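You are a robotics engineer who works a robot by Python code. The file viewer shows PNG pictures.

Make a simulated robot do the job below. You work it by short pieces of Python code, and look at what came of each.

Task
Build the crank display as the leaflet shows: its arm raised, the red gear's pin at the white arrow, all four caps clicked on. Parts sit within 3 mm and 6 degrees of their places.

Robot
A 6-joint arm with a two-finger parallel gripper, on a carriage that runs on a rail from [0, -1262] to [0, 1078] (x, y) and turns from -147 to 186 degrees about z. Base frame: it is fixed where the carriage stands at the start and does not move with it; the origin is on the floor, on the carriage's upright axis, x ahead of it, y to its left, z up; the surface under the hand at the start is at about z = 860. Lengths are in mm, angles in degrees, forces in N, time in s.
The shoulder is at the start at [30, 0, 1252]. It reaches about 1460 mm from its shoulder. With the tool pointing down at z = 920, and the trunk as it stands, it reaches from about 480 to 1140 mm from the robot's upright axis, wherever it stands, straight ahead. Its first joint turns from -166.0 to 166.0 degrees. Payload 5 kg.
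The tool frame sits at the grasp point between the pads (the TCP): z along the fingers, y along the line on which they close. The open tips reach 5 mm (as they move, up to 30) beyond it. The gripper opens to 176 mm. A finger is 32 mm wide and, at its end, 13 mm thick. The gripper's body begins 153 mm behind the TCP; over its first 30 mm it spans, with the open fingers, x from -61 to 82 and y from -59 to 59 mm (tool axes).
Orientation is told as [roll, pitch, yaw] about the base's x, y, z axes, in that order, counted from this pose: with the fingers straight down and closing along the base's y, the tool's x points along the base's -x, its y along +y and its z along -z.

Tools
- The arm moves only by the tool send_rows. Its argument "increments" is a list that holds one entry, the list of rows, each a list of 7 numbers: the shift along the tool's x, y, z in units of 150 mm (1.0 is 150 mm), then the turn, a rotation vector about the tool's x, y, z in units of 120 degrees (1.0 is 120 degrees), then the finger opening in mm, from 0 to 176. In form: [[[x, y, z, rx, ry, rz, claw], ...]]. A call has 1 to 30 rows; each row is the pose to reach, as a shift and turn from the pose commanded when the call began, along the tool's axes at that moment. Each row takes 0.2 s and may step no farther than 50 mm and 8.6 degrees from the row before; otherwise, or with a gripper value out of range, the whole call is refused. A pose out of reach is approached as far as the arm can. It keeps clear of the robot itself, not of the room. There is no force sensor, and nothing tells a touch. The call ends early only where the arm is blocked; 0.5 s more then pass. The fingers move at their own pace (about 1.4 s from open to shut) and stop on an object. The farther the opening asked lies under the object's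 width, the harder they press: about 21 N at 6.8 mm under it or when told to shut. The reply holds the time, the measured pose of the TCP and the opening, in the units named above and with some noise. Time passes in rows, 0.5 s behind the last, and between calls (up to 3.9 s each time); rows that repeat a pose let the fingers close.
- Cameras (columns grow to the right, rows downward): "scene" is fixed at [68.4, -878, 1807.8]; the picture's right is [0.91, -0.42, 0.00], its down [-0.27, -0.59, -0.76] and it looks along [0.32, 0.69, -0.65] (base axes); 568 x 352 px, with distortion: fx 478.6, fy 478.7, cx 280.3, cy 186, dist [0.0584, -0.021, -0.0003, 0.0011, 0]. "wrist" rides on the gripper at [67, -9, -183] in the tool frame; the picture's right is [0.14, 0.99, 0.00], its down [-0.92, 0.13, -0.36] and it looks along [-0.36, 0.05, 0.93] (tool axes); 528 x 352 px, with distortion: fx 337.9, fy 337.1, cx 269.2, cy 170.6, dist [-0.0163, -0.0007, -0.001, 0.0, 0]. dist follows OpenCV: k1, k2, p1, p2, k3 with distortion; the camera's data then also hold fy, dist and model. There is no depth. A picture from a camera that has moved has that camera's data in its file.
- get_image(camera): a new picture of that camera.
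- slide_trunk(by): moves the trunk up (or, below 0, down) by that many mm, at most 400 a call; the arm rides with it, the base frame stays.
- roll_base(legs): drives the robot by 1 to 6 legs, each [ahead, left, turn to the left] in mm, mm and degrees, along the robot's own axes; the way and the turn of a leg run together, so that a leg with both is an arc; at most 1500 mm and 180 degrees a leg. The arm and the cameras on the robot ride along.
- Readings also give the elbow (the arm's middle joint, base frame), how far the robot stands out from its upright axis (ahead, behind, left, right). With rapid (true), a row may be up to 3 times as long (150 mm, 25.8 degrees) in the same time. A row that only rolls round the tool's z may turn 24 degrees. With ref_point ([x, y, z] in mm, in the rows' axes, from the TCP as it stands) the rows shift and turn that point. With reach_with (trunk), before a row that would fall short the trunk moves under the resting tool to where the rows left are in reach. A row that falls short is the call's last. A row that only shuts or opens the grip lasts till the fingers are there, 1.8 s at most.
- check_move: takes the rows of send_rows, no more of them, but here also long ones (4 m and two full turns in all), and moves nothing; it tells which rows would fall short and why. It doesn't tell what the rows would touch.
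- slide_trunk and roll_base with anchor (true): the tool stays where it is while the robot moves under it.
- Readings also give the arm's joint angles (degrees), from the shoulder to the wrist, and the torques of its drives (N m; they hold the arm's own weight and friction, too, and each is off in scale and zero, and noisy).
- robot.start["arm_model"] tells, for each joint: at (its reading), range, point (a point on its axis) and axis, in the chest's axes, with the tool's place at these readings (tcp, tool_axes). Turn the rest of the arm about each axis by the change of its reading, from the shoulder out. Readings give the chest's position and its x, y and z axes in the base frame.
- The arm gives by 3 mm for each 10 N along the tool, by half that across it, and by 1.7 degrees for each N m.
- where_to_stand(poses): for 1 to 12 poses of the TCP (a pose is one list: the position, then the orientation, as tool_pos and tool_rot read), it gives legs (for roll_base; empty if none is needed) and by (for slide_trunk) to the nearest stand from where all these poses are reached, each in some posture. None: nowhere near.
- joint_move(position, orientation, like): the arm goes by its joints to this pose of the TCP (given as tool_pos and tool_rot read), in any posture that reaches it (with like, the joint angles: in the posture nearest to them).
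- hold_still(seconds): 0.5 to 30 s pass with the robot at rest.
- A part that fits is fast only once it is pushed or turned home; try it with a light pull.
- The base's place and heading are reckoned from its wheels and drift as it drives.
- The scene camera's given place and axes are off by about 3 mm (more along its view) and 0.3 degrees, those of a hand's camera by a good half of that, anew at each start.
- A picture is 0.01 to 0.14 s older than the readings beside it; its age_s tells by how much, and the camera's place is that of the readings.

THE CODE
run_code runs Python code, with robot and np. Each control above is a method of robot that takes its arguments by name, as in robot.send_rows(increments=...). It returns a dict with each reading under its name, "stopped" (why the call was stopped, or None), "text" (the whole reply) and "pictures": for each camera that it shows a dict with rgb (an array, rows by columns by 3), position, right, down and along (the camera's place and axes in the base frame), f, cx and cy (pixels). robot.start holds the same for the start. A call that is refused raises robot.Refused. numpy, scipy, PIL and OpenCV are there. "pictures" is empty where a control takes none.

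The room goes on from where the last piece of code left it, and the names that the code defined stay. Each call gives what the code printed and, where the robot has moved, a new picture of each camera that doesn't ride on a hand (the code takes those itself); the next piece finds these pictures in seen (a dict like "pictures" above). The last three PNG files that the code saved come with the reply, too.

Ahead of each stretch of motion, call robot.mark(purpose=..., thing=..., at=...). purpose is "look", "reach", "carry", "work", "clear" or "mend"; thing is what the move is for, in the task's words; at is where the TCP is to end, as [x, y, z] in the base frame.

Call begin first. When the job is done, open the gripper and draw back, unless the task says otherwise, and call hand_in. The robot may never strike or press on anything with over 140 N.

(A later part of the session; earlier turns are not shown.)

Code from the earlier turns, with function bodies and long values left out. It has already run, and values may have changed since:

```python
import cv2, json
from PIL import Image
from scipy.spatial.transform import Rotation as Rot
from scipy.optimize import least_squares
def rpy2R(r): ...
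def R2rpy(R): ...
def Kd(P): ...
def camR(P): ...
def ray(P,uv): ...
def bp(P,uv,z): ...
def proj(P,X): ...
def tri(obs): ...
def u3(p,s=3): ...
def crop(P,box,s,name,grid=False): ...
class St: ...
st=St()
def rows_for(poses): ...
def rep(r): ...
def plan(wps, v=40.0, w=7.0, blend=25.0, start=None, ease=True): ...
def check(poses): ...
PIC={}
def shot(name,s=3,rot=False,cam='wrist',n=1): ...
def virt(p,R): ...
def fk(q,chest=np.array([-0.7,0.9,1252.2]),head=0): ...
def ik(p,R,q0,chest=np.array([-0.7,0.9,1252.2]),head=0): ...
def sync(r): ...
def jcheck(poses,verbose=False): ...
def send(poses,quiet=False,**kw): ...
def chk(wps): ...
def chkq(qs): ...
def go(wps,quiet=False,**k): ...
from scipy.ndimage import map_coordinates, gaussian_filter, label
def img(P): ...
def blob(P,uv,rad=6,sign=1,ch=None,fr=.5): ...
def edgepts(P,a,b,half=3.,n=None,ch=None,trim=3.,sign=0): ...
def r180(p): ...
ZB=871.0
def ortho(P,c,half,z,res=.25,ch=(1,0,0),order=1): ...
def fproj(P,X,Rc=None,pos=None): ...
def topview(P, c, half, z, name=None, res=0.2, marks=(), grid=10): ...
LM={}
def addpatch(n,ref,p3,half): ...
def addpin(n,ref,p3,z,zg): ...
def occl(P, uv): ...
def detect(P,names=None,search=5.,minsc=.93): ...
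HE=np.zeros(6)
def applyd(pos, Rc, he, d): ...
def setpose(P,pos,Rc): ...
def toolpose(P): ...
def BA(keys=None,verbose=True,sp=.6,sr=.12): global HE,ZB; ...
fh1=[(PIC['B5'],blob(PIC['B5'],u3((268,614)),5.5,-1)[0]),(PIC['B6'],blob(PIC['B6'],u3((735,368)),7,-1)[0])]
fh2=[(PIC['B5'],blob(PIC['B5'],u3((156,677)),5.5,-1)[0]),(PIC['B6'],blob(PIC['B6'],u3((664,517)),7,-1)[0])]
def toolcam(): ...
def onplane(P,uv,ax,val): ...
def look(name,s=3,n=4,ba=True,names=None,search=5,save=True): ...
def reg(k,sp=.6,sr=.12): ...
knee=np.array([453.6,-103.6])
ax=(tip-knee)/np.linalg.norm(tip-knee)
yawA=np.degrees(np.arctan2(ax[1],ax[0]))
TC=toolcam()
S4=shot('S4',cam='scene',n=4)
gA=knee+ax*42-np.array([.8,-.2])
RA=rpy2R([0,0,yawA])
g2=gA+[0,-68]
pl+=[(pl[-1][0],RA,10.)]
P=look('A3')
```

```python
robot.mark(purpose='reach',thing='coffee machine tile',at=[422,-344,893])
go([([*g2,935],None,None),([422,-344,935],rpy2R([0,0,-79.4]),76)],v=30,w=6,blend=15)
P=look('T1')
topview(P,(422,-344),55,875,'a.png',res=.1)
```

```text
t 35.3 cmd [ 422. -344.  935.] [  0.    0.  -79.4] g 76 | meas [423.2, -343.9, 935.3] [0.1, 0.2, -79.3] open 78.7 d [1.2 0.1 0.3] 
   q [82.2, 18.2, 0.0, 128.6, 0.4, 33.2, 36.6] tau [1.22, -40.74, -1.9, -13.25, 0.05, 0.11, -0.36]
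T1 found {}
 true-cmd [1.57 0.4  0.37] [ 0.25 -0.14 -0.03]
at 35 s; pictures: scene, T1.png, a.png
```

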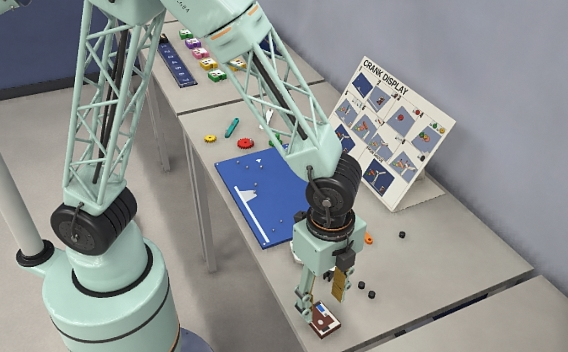

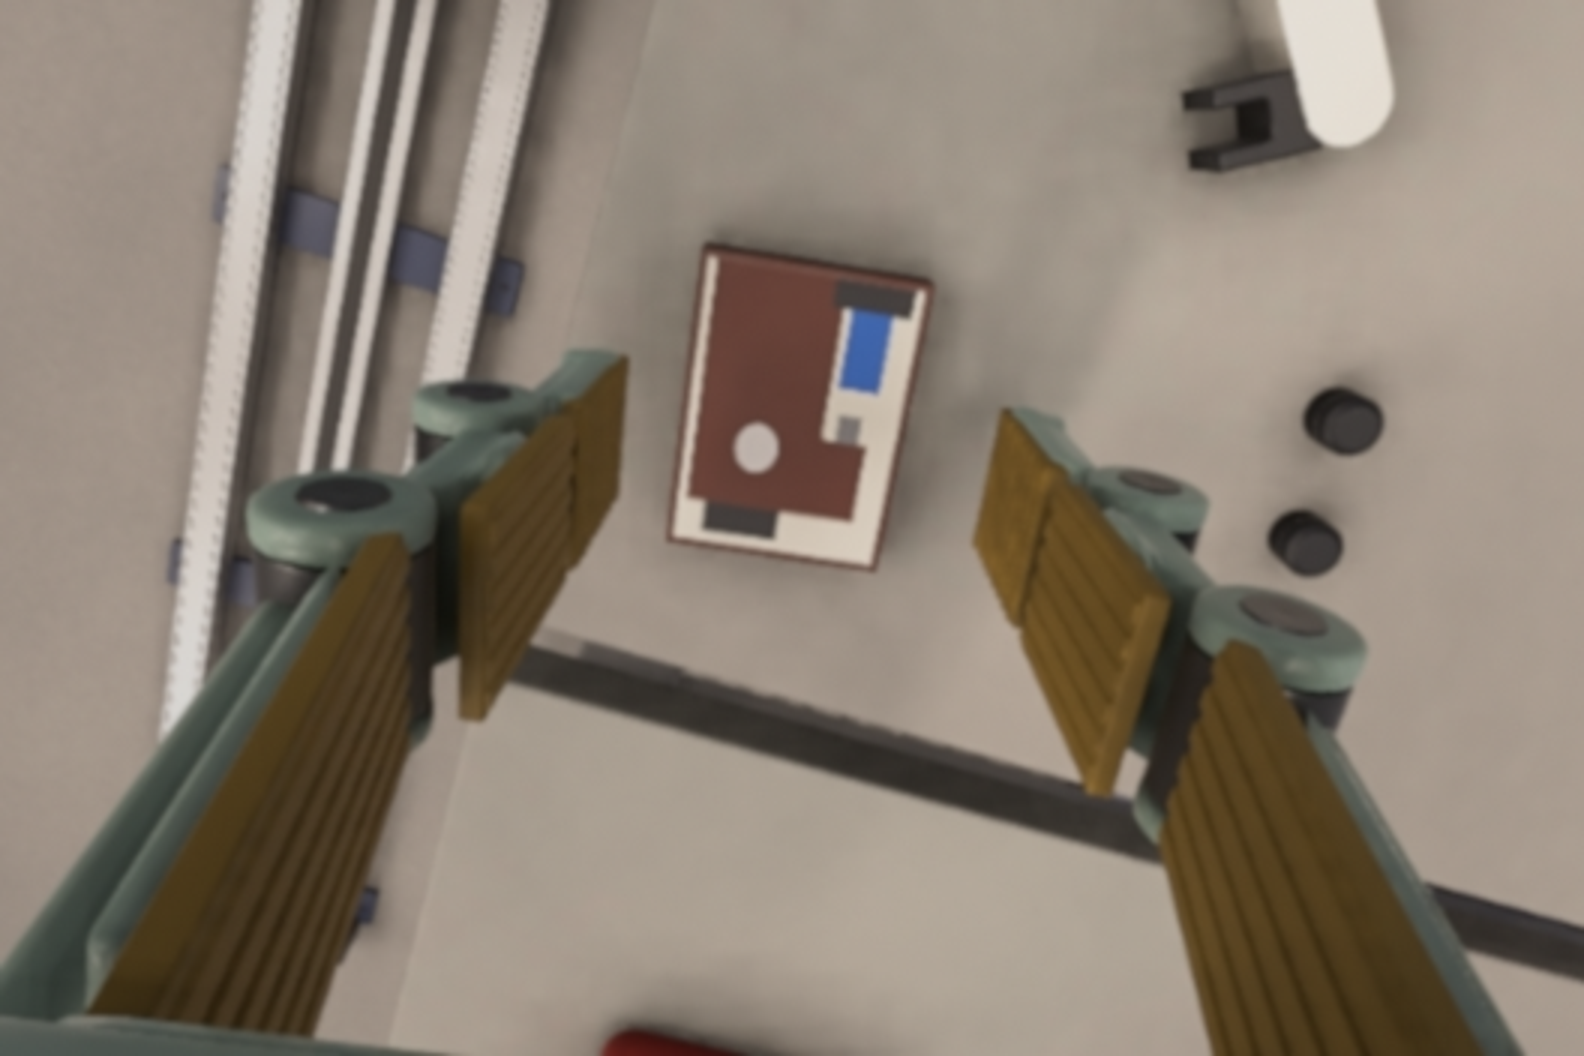

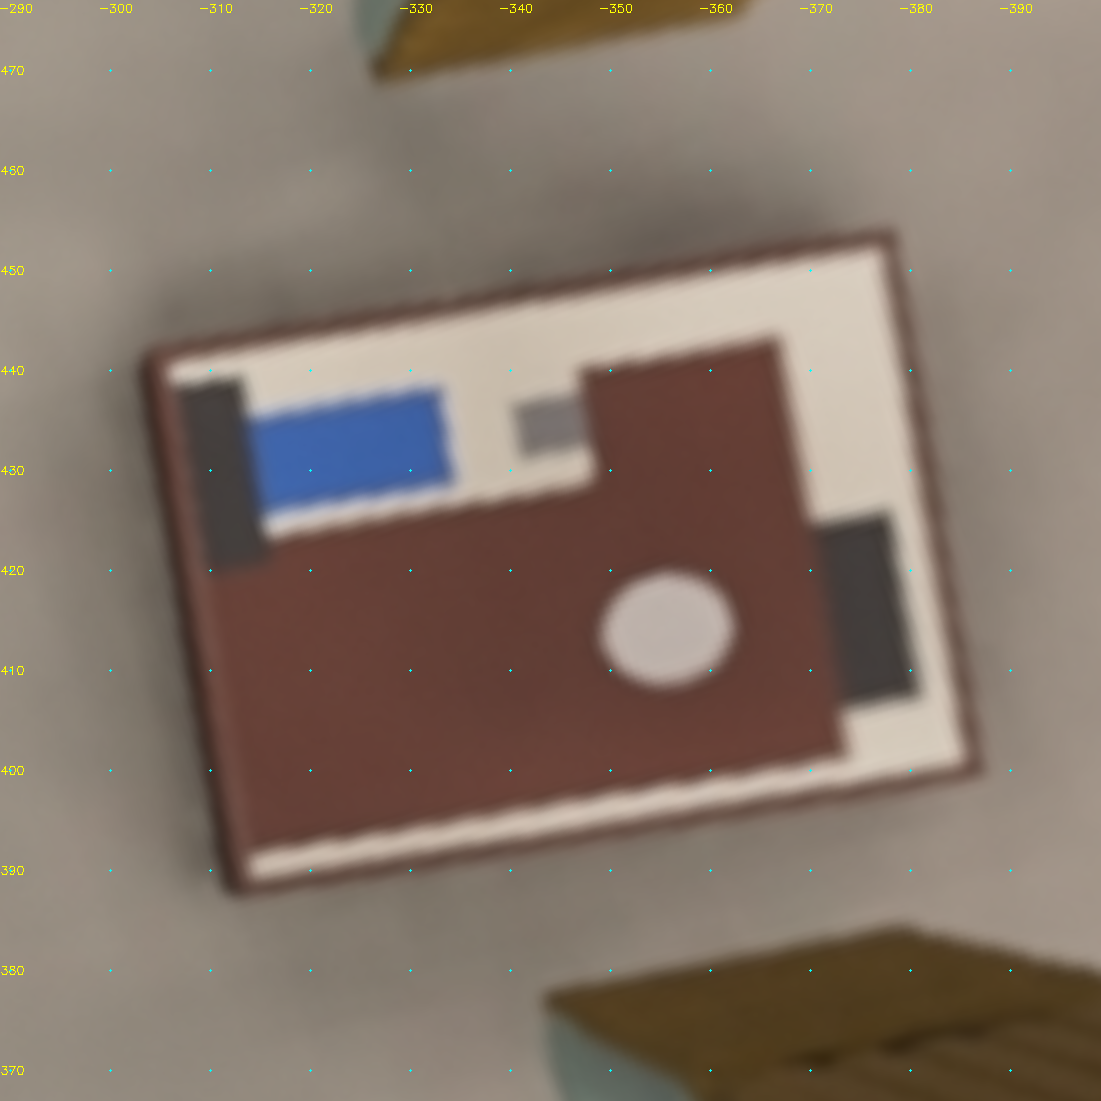

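```python
def fitline(pts):
    pts=np.array(pts)
    for it in range(3):
        c=pts.mean(0); u,s,vt=np.linalg.svd(pts-c); d=(pts-c)@vt[1]; pts=pts[np.abs(d)<max(2.2*d.std(),1e-6)]
    return c,vt[0]
def wedge(P,a,b,z,**k):
    return bp(P,edgepts(P,fproj(P,[*a,z])[0],fproj(P,[*b,z])[0],**k),z)[:,:2]
for nm,k,a,b in [('left','B4',(400,292),(630,292)),('left','B1',(400,292),(630,292)),('top','B4',(643,280),(643,-10)),('top','B5',(643,130),(643,-70)),('bot','B4',(386,280),(386,60)),('bot','B6',(386,10),(386,-85)),('right','B6',(490,-96),(620,-96)),('right','A1',(490,-96),(520,-96)),('right','A1',(390,-96),(440,-96)),
   ('barlo','B4',(401.5,155),(401.5,50)),('barhi','B4',(409.5,70),(409.5,50)),('barlo','B6',(401.5,10),(401.5,-80)),('barhi','B6',(409.5,10),(409.5,-80)),('barend','B6',(399,-85.5),(412,-85.5)),('barend','B4',(399,160),(412,160))]:
    try:
        c,d=fitline(wedge(PIC[k],a,b,ZB,ch=(1,0,0),half=2.5)); print(nm,k,c,np.degrees(np.arctan2(d[1],d[0]))%180)
    except Exception as e: print(nm,e)
q,d=blob(PIC['B4'],u3((748,466)),16,1,(1,0,0)); print('arrow',bp(PIC['B4'],q,ZB))
# tile height from several views
ob=[(PIC[k],blob(PIC[k],u3(p),r,1)[0]) for k,p,r in [('T1',(756,447),12),('A3',(119,645),12),('A1',(52,733),11)]]; print(tri(ob))
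print({n:np.round(LM[n]['X'],2).tolist() for n in LM if n[0] in 'p'})
```

```text
left B4 [502.38 292.93] 0.05895689912813494
left B1 [508.61 293.07] 0.07863990189586165
top B4 [643.78 135.03] 89.93941870413784
top B5 [643.56  34.3 ] 89.88677477628548
bot B4 [385.03 170.48] 90.02451806956131
bot B6 [384.98 -36.46] 90.04895380181134
right B6 [555.48 -96.42] 0.1287631741445817
right A1 [504.76 -97.23] 0.9322276898897924
right A1 [413.14 -97.1 ] 179.85474370567715
barlo B4 [401.   102.76] 90.0003765562795
barhi B4 [409.66  59.99] 89.9310213207525
barlo B6 [400.94 -33.41] 89.97457436509838
barhi B6 [409.47 -33.37] 90.00779413571163
barend B6 [405.38 -87.31] 179.66662216847217
barend B4 [405.53 159.19] 179.9482602569552
arrow [518.42 246.78 872.9 ]
(array([ 414.03, -355.54,  875.23]), [array([-0.07, -0.1 ]), array([-0.15,  0.39]), array([ 0.15, -0.23])])
{'pR': [510.93, 207.15, 881.97], 'pY': [469.79, 223.77, 881.79], 'pG': [453.17, 259.26, 880.09], 'pT': [462.46, 136.7, 882.07], 'pW': [447.28, 107.67, 882.05], 'pB1': [433.48, -56.03, 879.45], 'pB2': [467.43, -34.12, 879.45]}
at 35 s; pictures: none, as the robot has not moved
```

```python
# tile frame from T1
P=PIC['T1']; ZT=875.2
cs=[(442,-304.3),(454.2,-378.6),(399.6,-387.5),(387.5,-312.5)]
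# white print's outer edges are sharp: left, top, right
l=fitline(wedge(P,(441.3,-308),(452,-375),ZT,half=1.6,ch=(0,1,0),trim=2)); t=fitline(wedge(P,(452,-377.2),(402,-385.3),ZT,half=1.6,ch=(0,1,0))); rr=fitline(wedge(P,(389.6,-316),(400.4,-383),ZT,half=1.4,ch=(0,1,0)))
for c,d in (l,t,rr): print(c,np.degrees(np.arctan2(d[1],d[0]))%180)
angT=-80.8; upT=np.array([np.cos(np.radians(angT)),np.sin(np.radians(angT))]); lfT=np.array([-upT[1],upT[0]]); cT=np.array([420.8,-345.7])
g=np.arange(-45,45.01,.25); U,V=np.meshgrid(g,g,indexing='ij'); XY=cT+U.ravel()[:,None]*upT+V.ravel()[:,None]*lfT
uv=fproj(P,np.c_[XY,np.full(len(XY),ZT)]); TT=np.stack([map_coordinates(img(P)[...,c],[uv[:,1],uv[:,0]],order=3).reshape(U.shape) for c in range(3)],-1)
pu=TT[:,180+8*4-20:180+8*4+20].mean(1); pv=TT[180-20*4-20:180-20*4+20].mean(0)
print('along up',[(round(a,1),int(b)) for a,b in zip(g,pu[:,0]) if 34<abs(a)<41 and a*2==int(a*2)])
print('along left',[(round(a,1),int(b)) for a,b in zip(g,pv[:,0]) if 23<abs(a)<31 and a*2==int(a*2)])
Image.fromarray(TT[::-1,::-1].clip(0,255).astype(np.uint8)).resize((1083,1083),Image.BICUBIC).save('a.png')
```

```text
[ 446.4  -340.42] 99.25190091084171
[ 426.45 -381.1 ] 9.33025323418417
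[ 394.71 -348.59] 99.20977100750798
along up [(np.float64(-40.5), 106), (np.float64(-40.0), 99), (np.float64(-39.5), 87), (np.float64(-39.0), 73), (np.float64(-38.5), 69), (np.float64(-38.0), 79), (np.float64(-37.5), 93), (np.float64(-37.0), 102), (np.float64(-36.5), 103), (np.float64(-36.0), 97), (np.float64(-35.5), 87), (np.float64(-35.0), 79), (np.float64(-34.5), 75), (np.float64(34.5), 208), (np.float64(35.0), 197), (np.float64(35.5), 177), (np.float64(36.0), 149), (np.float64(36.5), 122), (np.float64(37.0), 109), (np.float64(37.5), 112), (np.float64(38.0), 123), (np.float64(38.5), 132), (np.float64(39.0), 136), (np.float64(39.5), 138), (np.float64(40.0), 138), (np.float64(40.5), 138)]
along left [(np.float64(-30.5), 126), (np.float64(-30.0), 125), (np.float64(-29.5), 124), (np.float64(-29.0), 122), (np.float64(-28.5), 117), (np.float64(-28.0), 107), (np.float64(-27.5), 100), (np.float64(-27.0), 105), (np.float64(-26.5), 129), (np.float64(-26.0), 162), (np.float64(-25.5), 188), (np.float64(-25.0), 198), (np.float64(-24.5), 189), (np.float64(-24.0), 162), (np.float64(-23.5), 129), (np.float64(23.5), 210), (np.float64(24.0), 211), (np.float64(24.5), 212), (np.float64(25.0), 207), (np.float64(25.5), 190), (np.float64(26.0), 160), (np.float64(26.5), 127), (np.float64(27.0), 103), (np.float64(27.5), 97), (np.float64(28.0), 102), (np.float64(28.5), 107), (np.float64(29.0), 111), (np.float64(29.5), 112), (np.float64(30.0), 113), (np.float64(30.5), 115)]
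at 35 s; pictures: a.png
```

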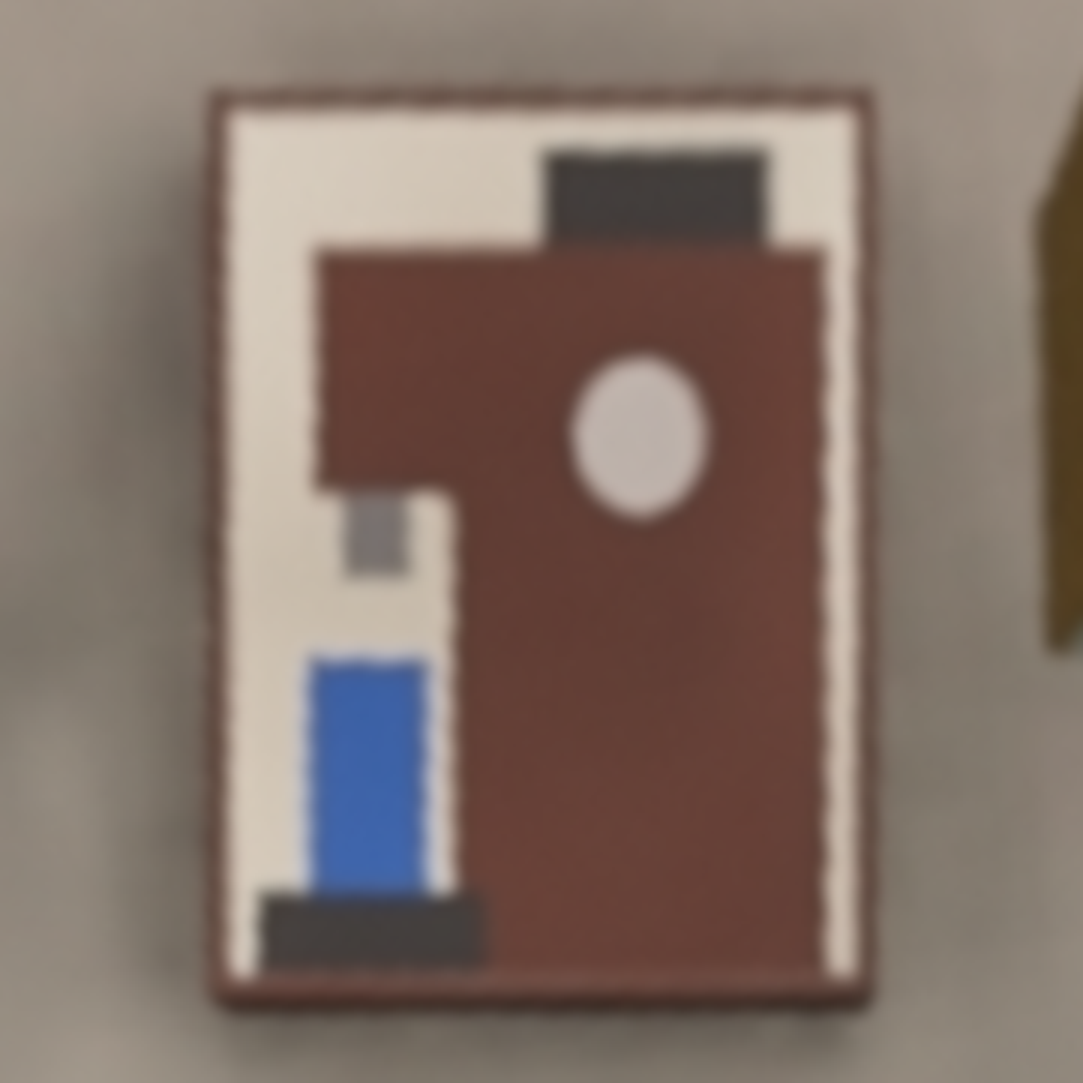

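```python
cT=cT-0.2*upT
def fitleaf(k,corners):
    P=PIC[k]; I=img(P); BC=np.float32([[643.7,293],[643.7,-96.6],[385,-96.6],[385,293]])
    corners=np.float32(corners); x0,y0=(corners.min(0)-6).astype(int); x1,y1=(corners.max(0)+7).astype(int); x0=max(x0,0);x1=min(x1,528)
    ss=4; gx,gy=np.meshgrid(np.arange(x0,x1,1/ss)-.5+.5/ss,np.arange(y0,y1,1/ss)-.5+.5/ss); Kc,dc=Kd(P)
    un=cv2.undistortPoints(np.c_[gx.ravel(),gy.ravel()].reshape(-1,1,2),Kc,dc,P=Kc).reshape(-1,2); sub=I[y0:y1,x0:x1]
    sm=lambda d:np.clip(.5+d/.9,0,1)
    def layers(x):
        Hm=cv2.getPerspectiveTransform((corners+x[:8].reshape(4,2)).astype(np.float32),BC); q=np.c_[un,np.ones(len(un))]@Hm.T; X=(q[:,0]/q[:,2]).reshape(gx.shape);Y=(q[:,1]/q[:,2]).reshape(gx.shape)
        rect=lambda a,b,c,d:sm(X-a)*sm(b-X)*sm(Y-c)*sm(d-Y)
        board=rect(385,643.7,-96.6,293); bar=rect(401.2,409.3,-87.1,159); U=(X-x[8])/x[11];V=(Y-x[9])/x[11]
        tile=sm(37.8-abs(U))*sm(27.8-abs(V)); bar=bar*(1-tile)
        tx=[map_coordinates(TT[...,c],[(U.clip(-37,37)+45)*4,(V.clip(-27.3,27.3)+45)*4],order=1)*tile/200 for c in range(3)]
        arrow=sm(8.3-np.hypot(X-518.4,Y-246.8))
        hole=sm(4-np.hypot(X-x[12],Y-x[13])); lk=sm(12-np.hypot(X-x[12],Y-x[13]))
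        Ls=[1-board,board*(1-bar)*(1-tile),bar,tile,*tx,arrow]
        mask=~(((X>395)&(X<635)&(Y>30)&(Y<232)&~((X<413)&((Y>135)|(Y<75))))|((X>420)&(X<500)&(Y>200)&(Y<287))|((X>535)&(X<635)&(Y>-60)&(Y<100))); mask&=(X>372)&(X<657)&(Y>-110)&(Y<306)
        dn=lambda A:cv2.resize(cv2.GaussianBlur(A.astype(np.float32),(0,0),x[10]*ss),(x1-x0,y1-y0),interpolation=cv2.INTER_AREA)
        return np.stack([dn(A) for A in Ls],-1),cv2.resize(mask.astype(np.float32),(x1-x0,y1-y0),interpolation=cv2.INTER_AREA)>.99,Hm
    xi=np.r_[np.zeros(8),446,-45,.9,1,447,107]; m=layers(xi)[1]&((sub[...,2]>sub[...,0]*.62))
    def f(x,ret=False):
        A,_,Hm=layers(np.r_[x,xi[12:]]); Am=A[m]; co=np.linalg.lstsq(Am,sub[m],rcond=None)[0]
        if ret: return A@co,Hm
        return (Am@co-sub[m]).ravel()
    s=least_squares(f,xi[:12],x_scale=[.1]*8+[.3,.3,.05,.01],diff_step=None,jac=lambda x:np.stack([(f(x+e)-f(x-e))/(2*e.sum()) for e in np.diag([.03]*8+[.1,.1,.02,.003])],1),max_nfev=15)
    M,Hm=f(s.x,True); print(k,'tile',s.x[8:10],'blur',s.x[10],'scale %.3f'%s.x[11],'rms',np.sqrt(np.mean(s.fun**2)))
    def tob(uv):
        u=cv2.undistortPoints(np.array(uv,float).reshape(-1,1,2),Kc,dc,P=Kc).reshape(2); q=Hm@np.r_[u,1]; return q[:2]/q[2]
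    Hi=np.linalg.inv(Hm); frm=lambda p:(lambda q:q[:2]/q[2])(Hi@np.r_[p,1])
    for n,p,sg,rad in [('pW',(447.3,107.7),-1,3),('pY',(469.8,223.8),-1,3)]:
        try: print('  ',n,tob(blob(P,frm(p),rad,sg,(1,1,0))[0]))
        except Exception as e: pass
    return np.vstack([sub,M*m[...,None]]),tob
c2=[(527-((x+.5)/11-.5+245),351-((y+.5)/11-.5+225)) for x,y in [(97,90),(1327,100),(1245,835),(68,842)]]
c1=[u3(r180(p)) for p in [(379,561),(633,573),(630,722),(387,712)]]
o2,tob2=fitleaf('L2',c2); o1,tob1=fitleaf('L1',c1)
Image.fromarray(o2.clip(0,255).astype(np.uint8)).rotate(180).resize((o2.shape[1]*7,o2.shape[0]*7),Image.BICUBIC).save('a.png')
```

```text
L2 tile [444.64 -46.7 ] blur 0.8956709774002047 scale 0.992 rms 6.289338463777844
   pW [447.21 107.56]
   pY [469.94 224.1 ]
L1 tile [445.58 -46.55] blur 0.9017431936751663 scale 0.993 rms 5.068457766699204
   pW [445.37 109.04]
   pY [470.37 224.8 ]
at 35 s; pictures: a.png
```

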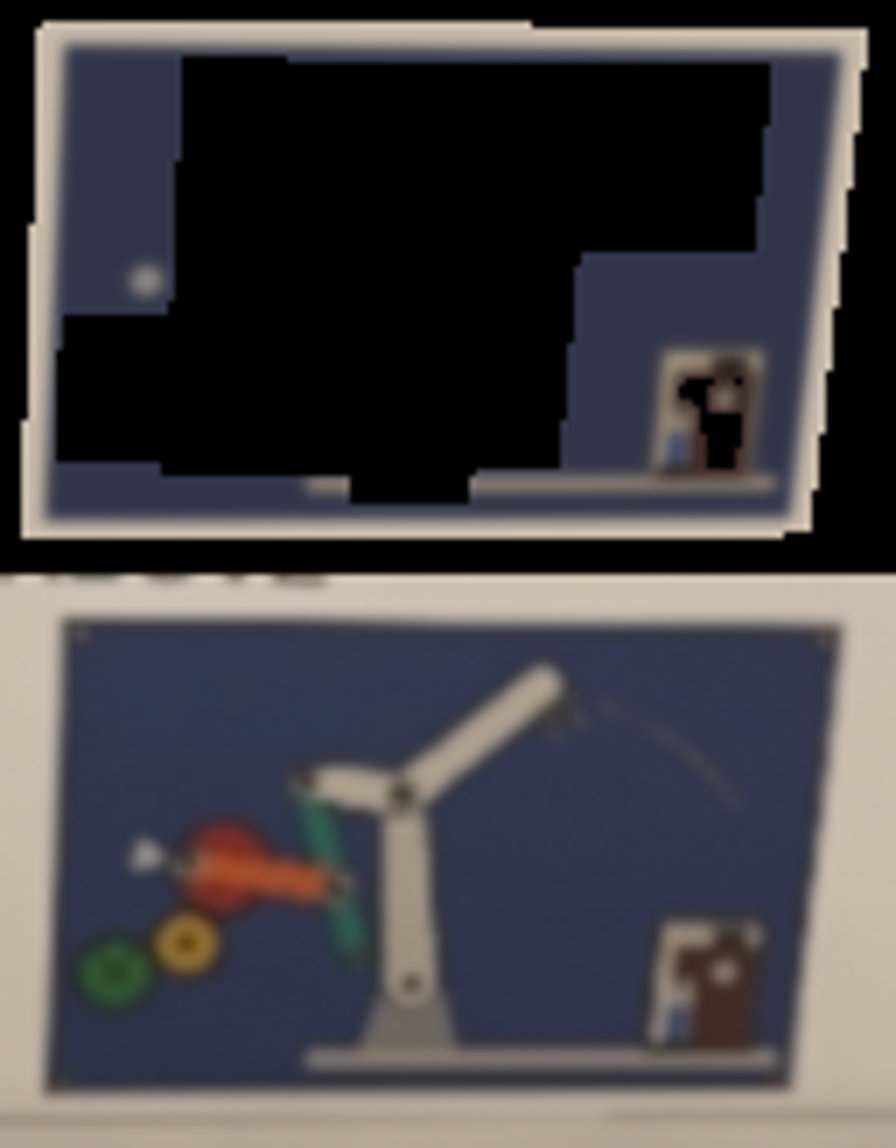

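```python
def inv_of(tob,P,guess):
    return lambda p: least_squares(lambda u:tob(u)-np.array(p),guess).x
outs=[]
for k,tob,c in (('L2',tob2,c2),('L1',tob1,c1)):
    P=PIC[k]; frm=inv_of(tob,P,np.mean(c,0))
    q=tob(blob(P,frm((454,-54.5)),3.6,1,(0,1,1),fr=.4)[0]); print(k,'dial',q,'-> centre',q-[8.9,-8.2])
    q=tob(blob(P,frm((518.4,246.8)),4.5,1,(1,1,0),fr=.4)[0]); print('  arrow',q)
    I=img(P)
    def prof(pts,ch): 
        uv=np.array([frm(p) for p in pts]); return map_coordinates(I@np.array(ch,float),[uv[:,1],uv[:,0]],order=3)
    xs=np.arange(393,418,1.)
    for y in (60,30,0,-10):
        a=prof([(x,y) for x in xs],(1,0,0)); w=np.clip(a-(a.max()+a.min())/2,0,None); print('  bar centre at y',y,round((xs*w).sum()/w.sum(),2))
    ys=np.arange(-92,-5,1.); a=prof([(453.5,y) for y in ys],(0,1,0)); print(a.round().astype(int))
    xs=np.arange(395,495,1.); a=prof([(x,-31.5) for x in xs],(0,1,0)); print(a.round().astype(int))
    g1=np.arange(500,380,-.25); g2=np.arange(0,-110,-.25)
    src=np.float32([frm(p) for p in [(500,0),(500,-110),(380,-110),(380,0)]]); Hm=cv2.getPerspectiveTransform(src,np.float32([[0,0],[660,0],[660,720],[0,720]]))
    O=cv2.warpPerspective(I.astype(np.float32),Hm,(660,720),flags=cv2.INTER_LANCZOS4).clip(0,255).astype(np.uint8)
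    for n in ('pB1','pB2'): cv2.circle(O,(int(-LM[n]['X'][1]*6),int((500-LM[n]['X'][0])*6)),15,(255,0,255),1)
    outs.append(O)
Image.fromarray(np.hstack(outs)).save('a.png')
im=Image.fromarray(PIC['L3']['rgb']).rotate(180); im.crop((320,40,400,125)).resize((960,1020),Image.LANCZOS).save('b.png')
```

```text
L2 dial [453.75 -54.99] -> centre [444.85 -46.79]
  arrow [517.88 246.64]
  bar centre at y 60 404.96
  bar centre at y 30 404.93
  bar centre at y 0 404.87
  bar centre at y -10 404.88
[ 63  57  53  52  52  52  52  53  53  53  53  53  52  51  51  50  49  48  48  48  47  47  47  46  46  46  48  52  57  64  72  80  89  97 104 109 112
 113 111 108 103  97  89  81  72  64  57  52  48  46  45  46  47  48  49  50  51  51  53  57  62  69  78  88  98 107 115 121 123 123 119 112 103  93
  82  72  64  57  54  52  52  53  53  54  54  54  54]
[ 57  63  70  77  85  92  98 103 105 105 101  96  89  80  72  65  59  56  55  56  59  62  65  68  71  73  74  75  75  75  75  75  75  77  79  81  85
  90  95 101 107 113 118 121 124 124 123 121 118 114 110 105 100  94  88  82  76  71  67  64  62  60  60  61  61  62  62  64  66  69  74  81  88  97
 105 114 121 127 130 132 133 131 127 122 115 107  98  88  79  71  64  59  55  54  53  53  53  53  53  53]
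L1 dial [454.28 -54.71] -> centre [445.38 -46.51]
  arrow [517.4  247.65]
  bar centre at y 60 405.09
  bar centre at y 30 405.55
  bar centre at y 0 404.53
  bar centre at y -10 404.62
[ 82  75  69  64  61  59  58  58  57  57  57  57  56  56  56  55  55  54  53  53  52  52  52  52  53  54  56  60  64  70  76  82  89  95 100 105 108
 109 108 106 103  98  93  87  81  75  70  65  62  59  57  57  56  57  58  60  62  65  68  72  76  81  86  91  97 101 104 107 108 107 105 101  96  91
  85  79  74  69  65  62  60  58  58  58  58  58  59]
[ 74  78  84  89  95 100 105 108 110 109 107 103  98  93  87  82  76  72  69  67  66  67  68  70  72  74  75  77  78  79  80  81  82  83  85  87  90
  93  97 101 105 109 112 116 118 120 120 120 119 116 113 110 105 101  97  92  88  84  80  77  74  72  70  69  69  69  70  72  74  78  82  87  93  99
 105 111 117 122 127 130 131 132 130 127 122 116 109 102  94  87  80  73  68  64  61  60  59  59  59  59]
at 35 s; pictures: a.png, b.png
```

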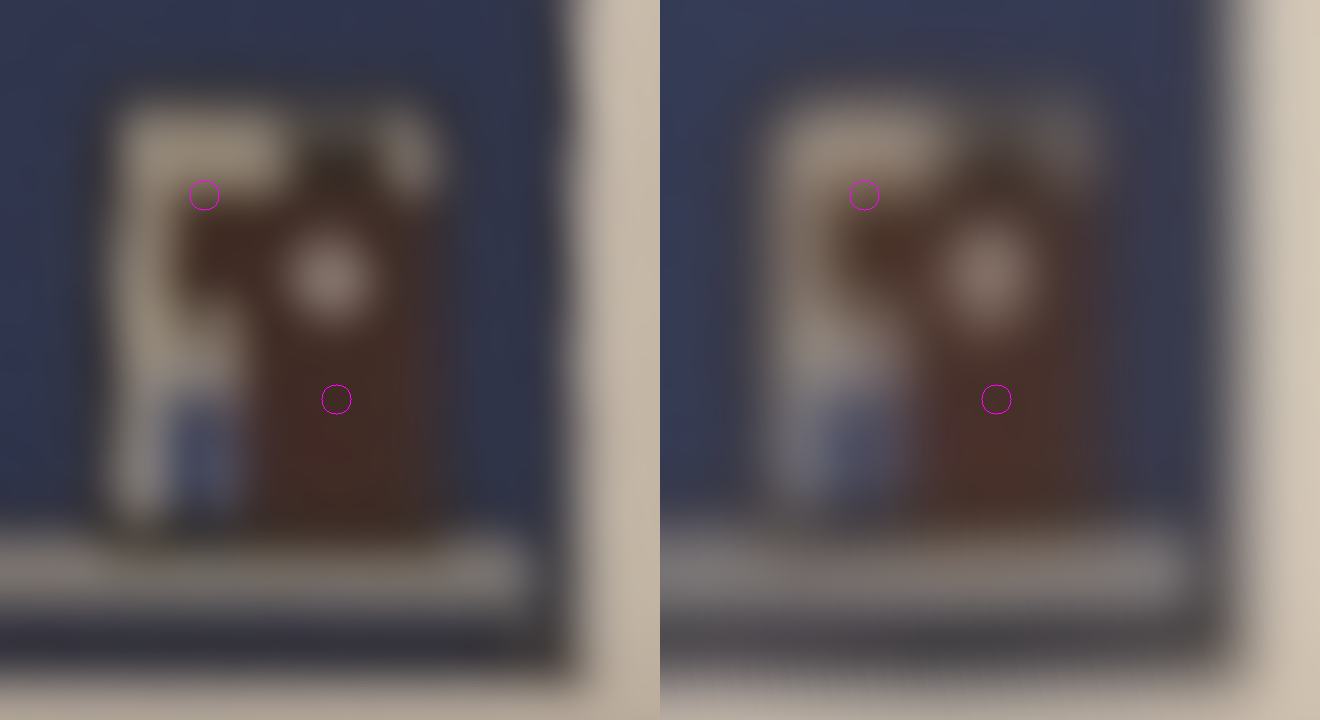

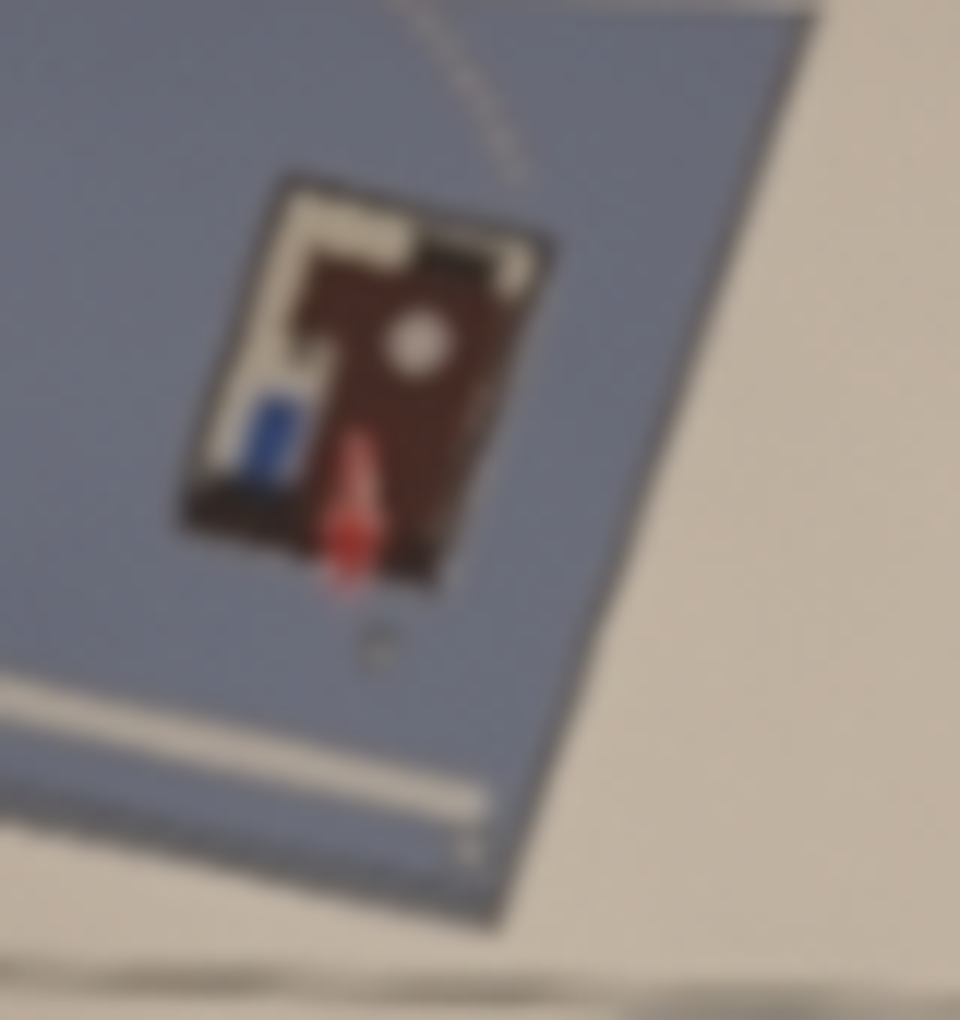

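```python
# leaflet plane by triangulating a few points in L2/L3
for k in ('L1','L2','L3'):
    if 'raw' not in PIC[k]: PIC[k]['raw']=(np.array(PIC[k]['position']).copy(),camR(PIC[k]))
    setpose(PIC[k],*applyd(*PIC[k]['raw'],HE,np.zeros(6)))
prs=[((85,664),(694,684)),((452,728),(1030,744)),((410,902),(968,913)),((54,847),(640,861)),((718,90),(1351,132)),((785,200),(1400,238)),((763,702),(1322,716)),((416,167),(1064,205))]
X=np.array([tri([(PIC['L2'],u3(r180(a))),(PIC['L3'],u3(r180(b)))])[0] for a,b in prs]); print(X)
c=X.mean(0); n=np.linalg.svd(X-c)[2][2]; print(n,(X-c)@n)
for k in ('L2','L3'):
    P=PIC[k]; cs=[u3(r180(p[0 if k=='L2' else 1])) for p in prs[:4]]
    def top(uv): v=ray(P,uv); return P['position']+v*(((c-P['position'])@n)/(v@n))[:,None]
    ds=[]
    for i in range(4):
        e=top(edgepts(P,cs[i],cs[(i+1)%4],half=2.5,trim=5)); d=np.linalg.svd(e-e.mean(0))[2][0]; ds.append(d)
    print(k,'convergence',[np.degrees(np.arccos(abs(ds[i]@ds[i+2]))) for i in (0,1)],np.linalg.norm(np.diff(top(cs+cs[:1]),axis=0),axis=1))
def tb(lst,sign,rad=6,ch=None): return tri([(PIC[k],blob(PIC[k],u3(r180(p) if k=='B1' else p),rad,sign,ch)[0]) for k,p in lst])
P=PIC['B4']
for nme,p,z,sg,ch_ in [('redhole',(1096,435),872.9,-1,(1,0,0)),('redpin',(1074,494),890,1,(0,1,1)),('yelhole',(1346,89),872.9,-1,(1,1,0)),('grnhole',(988,712),872.9,-1,(0,1,0)),('tealhole',(1541,475),872.9,-1,(0,1,1)),('tealmid',(1487,410),890,1,(1,0,0)),('tealend',(1343,289),890,1,(1,0,0))]:
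    q,d=blob(P,u3(p),7,sg,ch_); print(nme,bp(P,q,z),'dia',d*np.linalg.norm(bp(P,q,z)-P['position'])/338)
topview(PIC['B1'],(520,420),130,872.9,'a.png',res=.22,grid=20)
```

```text
[[ 807.24  232.94  941.58]
 [ 800.6   129.97  925.15]
 [ 771.42  144.15  875.32]
 [ 778.01  247.68  891.85]
 [ 892.99   57.27 1081.63]
 [ 879.52   38.25 1058.1 ]
 [ 807.13   38.    933.6 ]
 [ 880.18  136.05 1061.61]]
[-0.86 -0.02  0.5 ] [ 0.28 -0.22 -0.35  0.23  0.08  0.26  0.19 -0.46]
L2 convergence [np.float64(0.039865255076489296), np.float64(0.07749542969606359)] [104.53  59.13 105.03  59.57]
L3 convergence [np.float64(0.018526562567517935), np.float64(0.06796499249548965)] [104.5   59.5  105.12  59.55]
redhole [517.2  357.99 872.9 ] dia 7.564814670764577
redpin [531.88 346.4  890.  ] dia 6.215055110714568
yelhole [418.86 433.03 872.9 ] dia 9.304169805139301
grnhole [610.63 321.21 872.9 ] dia 7.4471138387346905
tealhole [541.61 503.55 872.9 ] dia 8.707338157761676
tealmid [515.09 471.93 890.  ] dia 6.143719424264643
tealend [475.88 426.14 890.  ] dia 6.636638841356781
at 35 s; pictures: a.png
```

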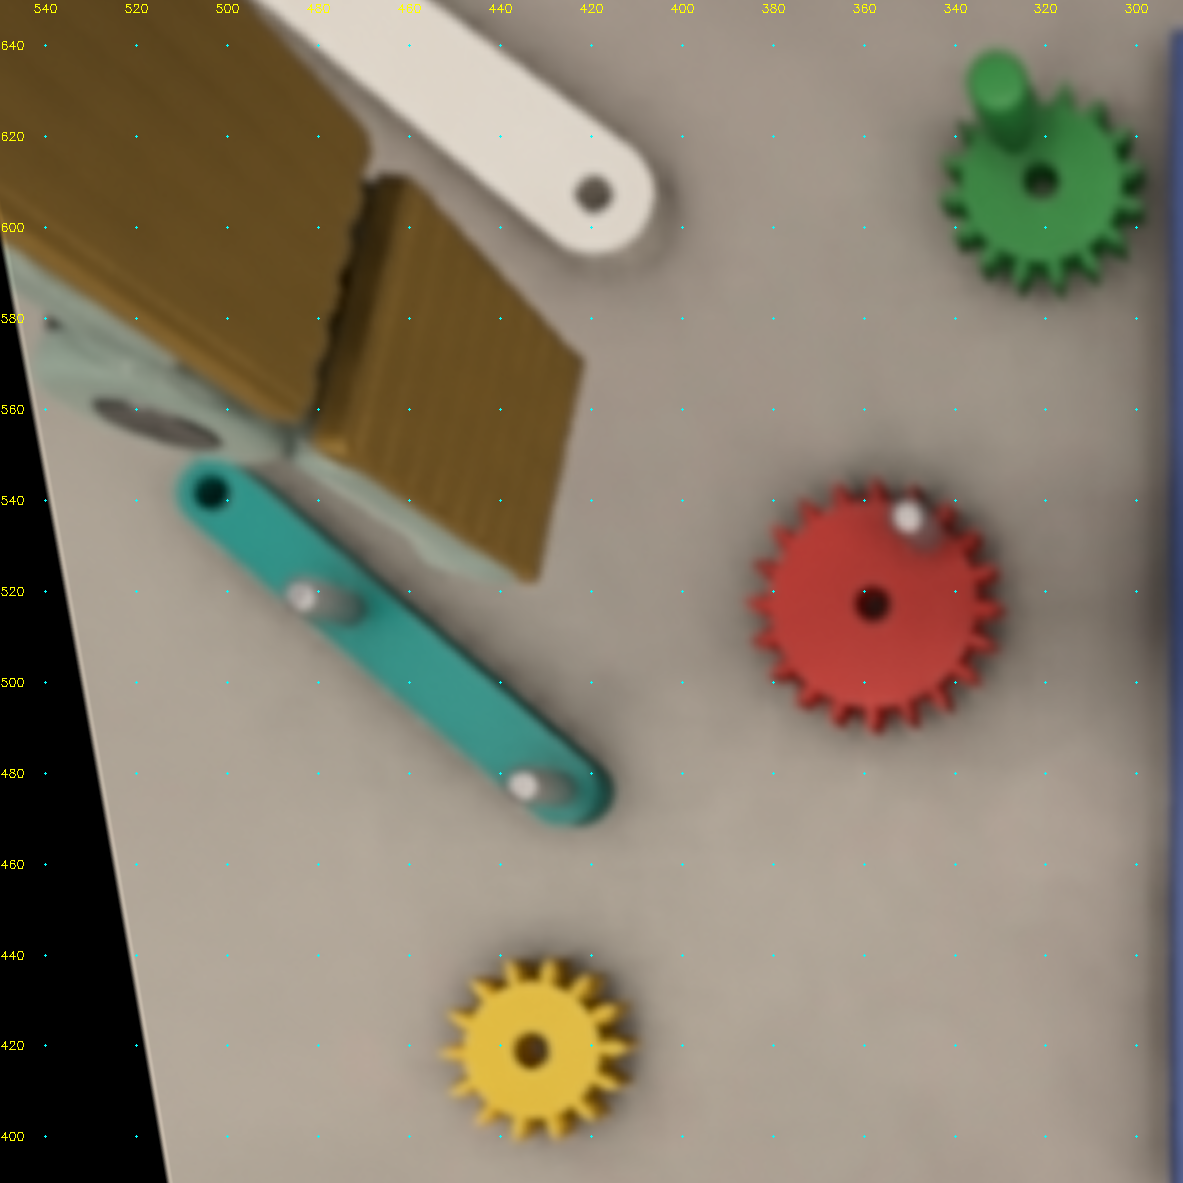

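```python
st.p=st.p+[1.2,-.4,0]; st.R=Rot.from_rotvec([.03,-.15,.02],degrees=True).as_matrix()@st.R
RT=rpy2R([0,0,-80.75])
pl=plan([([*cT,892.5],RT,70)],v=15); pl+=[(pl[-1][0],RT,46.)]
send(pl)
P=look('T2')
def tilefit(P,c,ang,z):
    up=np.array([np.cos(np.radians(ang)),np.sin(np.radians(ang))]); lf=np.array([-up[1],up[0]]); I=img(P)
    g=np.arange(-45,45.01,.25); sel=(np.abs(g[:,None])<=36.8)&(np.abs(g[None,:])<=22)&(np.arange(361)[:,None]%2==0)&(np.arange(361)[None,:]%2==0)
    U,V=np.meshgrid(g,g,indexing='ij'); U=U[sel]+.2;V=V[sel]; T=TT[sel]
    def f(x):
        a=np.radians(x[2]); up=np.array([np.cos(a),np.sin(a)]); lf=np.array([-up[1],up[0]]); XY=x[:2]+U[:,None]*up+V[:,None]*lf
        uv=fproj(P,np.c_[XY,np.full(len(XY),z)]); A=np.stack([map_coordinates(I[...,k],[uv[:,1],uv[:,0]],order=1) for k in range(3)],-1)
        return (A-T*x[3]).ravel()
    s=least_squares(f,[*c,ang,1],loss='soft_l1',f_scale=8,jac=lambda x:np.stack([(f(x+e)-f(x-e))/(2*e.sum()) for e in np.diag([.2,.2,.3,.01])],1)); return s.x,np.sqrt(np.mean(s.fun**2))
print(tilefit(PIC['T1'],cT,-80.8,ZT),tilefit(P,cT,-80.8,ZT),toolpose(P)[0])
```

```text
t 37.4 cmd [ 420.77 -345.5   892.5 ] [  0.     0.   -80.75] g 46.0 | meas [420.6, -345.1, 892.5] [-0.1, 0.0, -80.8] open 56.0 d [-0.17  0.4   0.  ] 
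   q [82.2, 21.6, 0.0, 130.8, -0.3, 27.6, 38.7] tau [1.32, -42.76, -1.43, -11.55, -0.13, 0.34, -0.19]
T2 found {}
 true-cmd [ 1.02  0.37 -0.29] [-0.13  0.11 -0.11]
(array([ 420.77, -345.5 ,  -80.8 ,    1.  ]), np.float64(1.0863615037299625)) (array([ 421.4 , -345.69,  -80.81,    0.88]), np.float64(7.207703715485196)) [ 421.79 -345.14  892.21]
at 37 s; pictures: scene, T2.png
```

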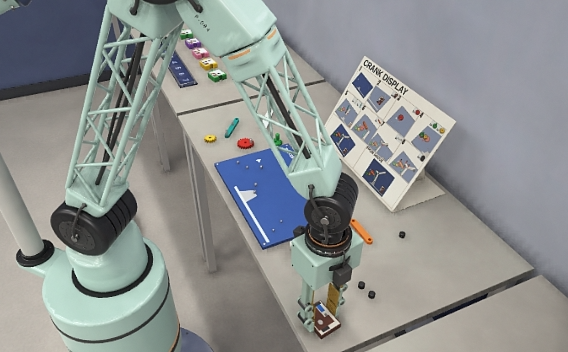

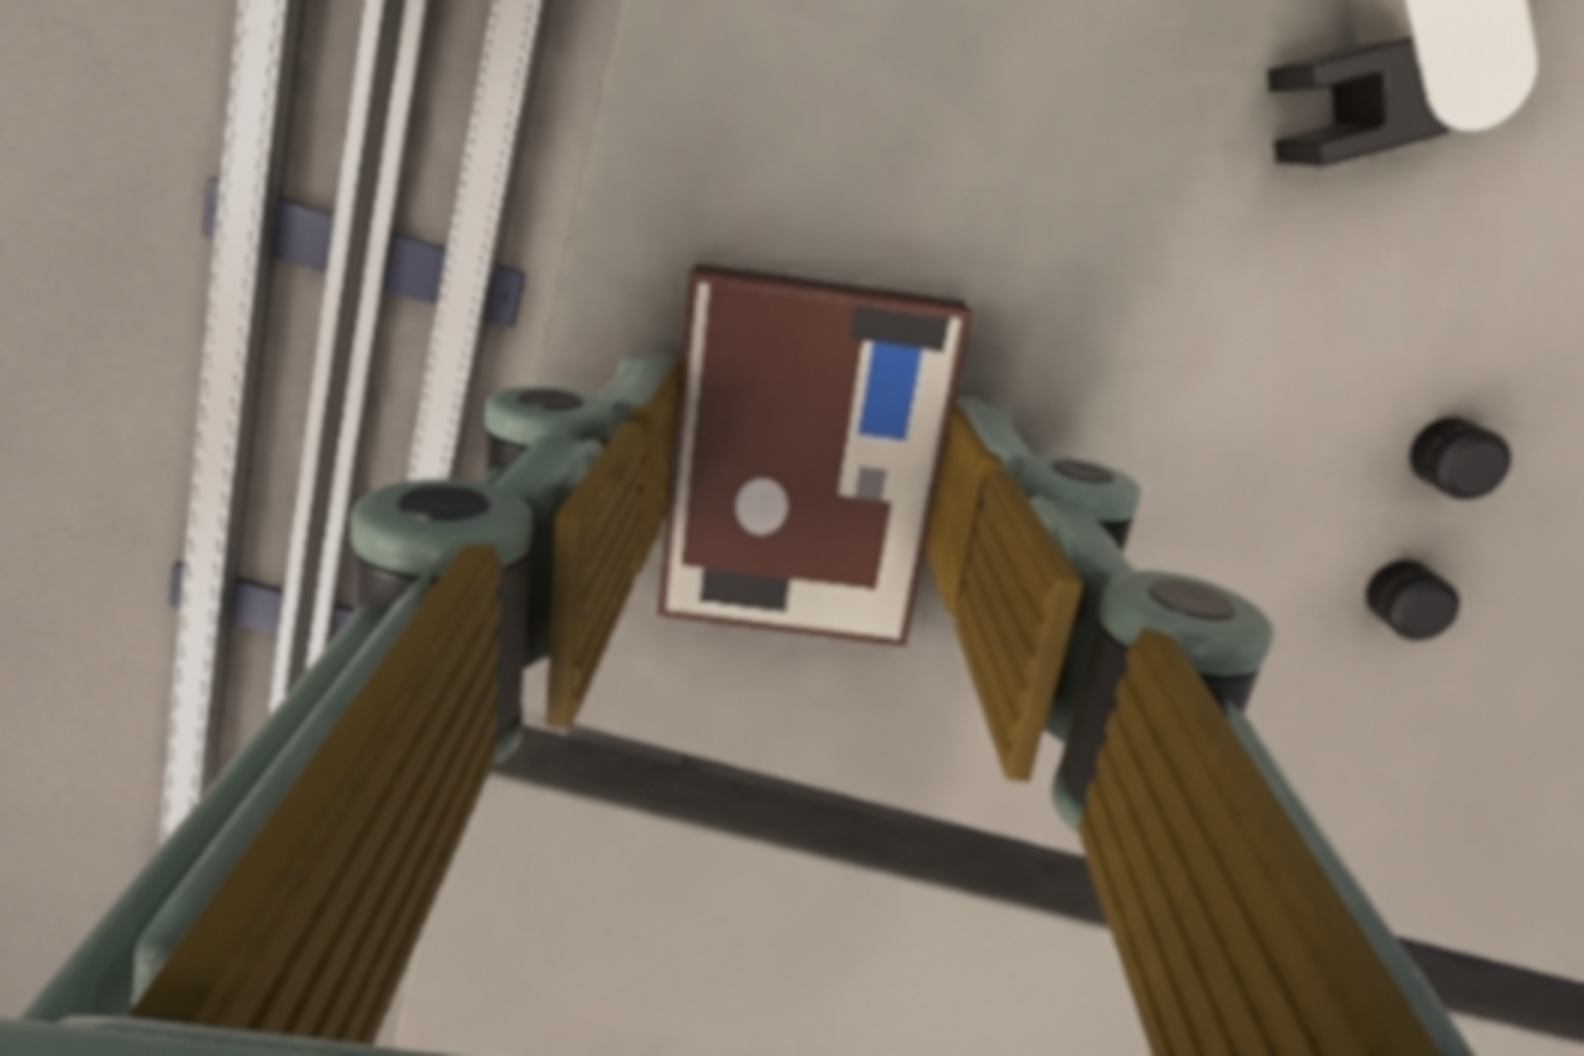

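```python
cTg=np.array([445.4,-46.4])
robot.mark(purpose='carry',thing='coffee machine tile',at=[*cTg,902.5])
go([([*cT,935],None,None),([*cTg,935],rpy2R([0,0,0]),None),([*cTg,912.5],None,None)],v=30,w=7,blend=15)
P=look('T3')
p,R=toolpose(P); print(p,R2rpy(R),tilefit(P,cTg,0,p[2]-17.0))
```

```text
t 41.0 cmd [445.4 -46.4 912.5] [0. 0. 0.] g 46.0 | meas [444.6, -45.4, 911.8] [-0.1, 0.1, -0.1] open 56.0 d [-0.8  1.  -0.7] 
   q [48.5, 13.4, 0.0, 142.4, -0.2, 24.4, -8.4] tau [1.09, -33.19, -1.86, -11.76, -0.16, -0.16, -0.22]
T3 found {'trapR': [-0.3, -0.1], 'barR': [-1.9, -0.1], 'd0': [-1.2, 0.2], 'd1': [-1.2, 0.2], 'd2': [-1.2, 0.2], 'd4': [-1.3, 0.3], 'd6': [-1.3, 0.2], 'd8': [-1.4, 0.2], 'd10': [-1.3, 0.1], 'd12': [-1.4, 0.2], 'pT': [-2.1, -1.6], 'pW': [-2.5, -1.5]}
 reg dlt [ 0.01  0.96 -0.4   0.2   0.04  0.  ] res [1.33 0.08 0.04 0.06 0.06 0.1  0.04 0.11 0.12 0.02 1.35 1.5 ]
 true-cmd [ 0.02  0.87 -1.08] [ 0.2   0.2  -0.06]
[445.42 -45.53 911.42] [ 0.2   0.2  -0.06] (array([445.74, -45.8 ,   0.03,   0.79]), np.float64(15.937831034968628))
at 41 s; pictures: scene, T3.png
```

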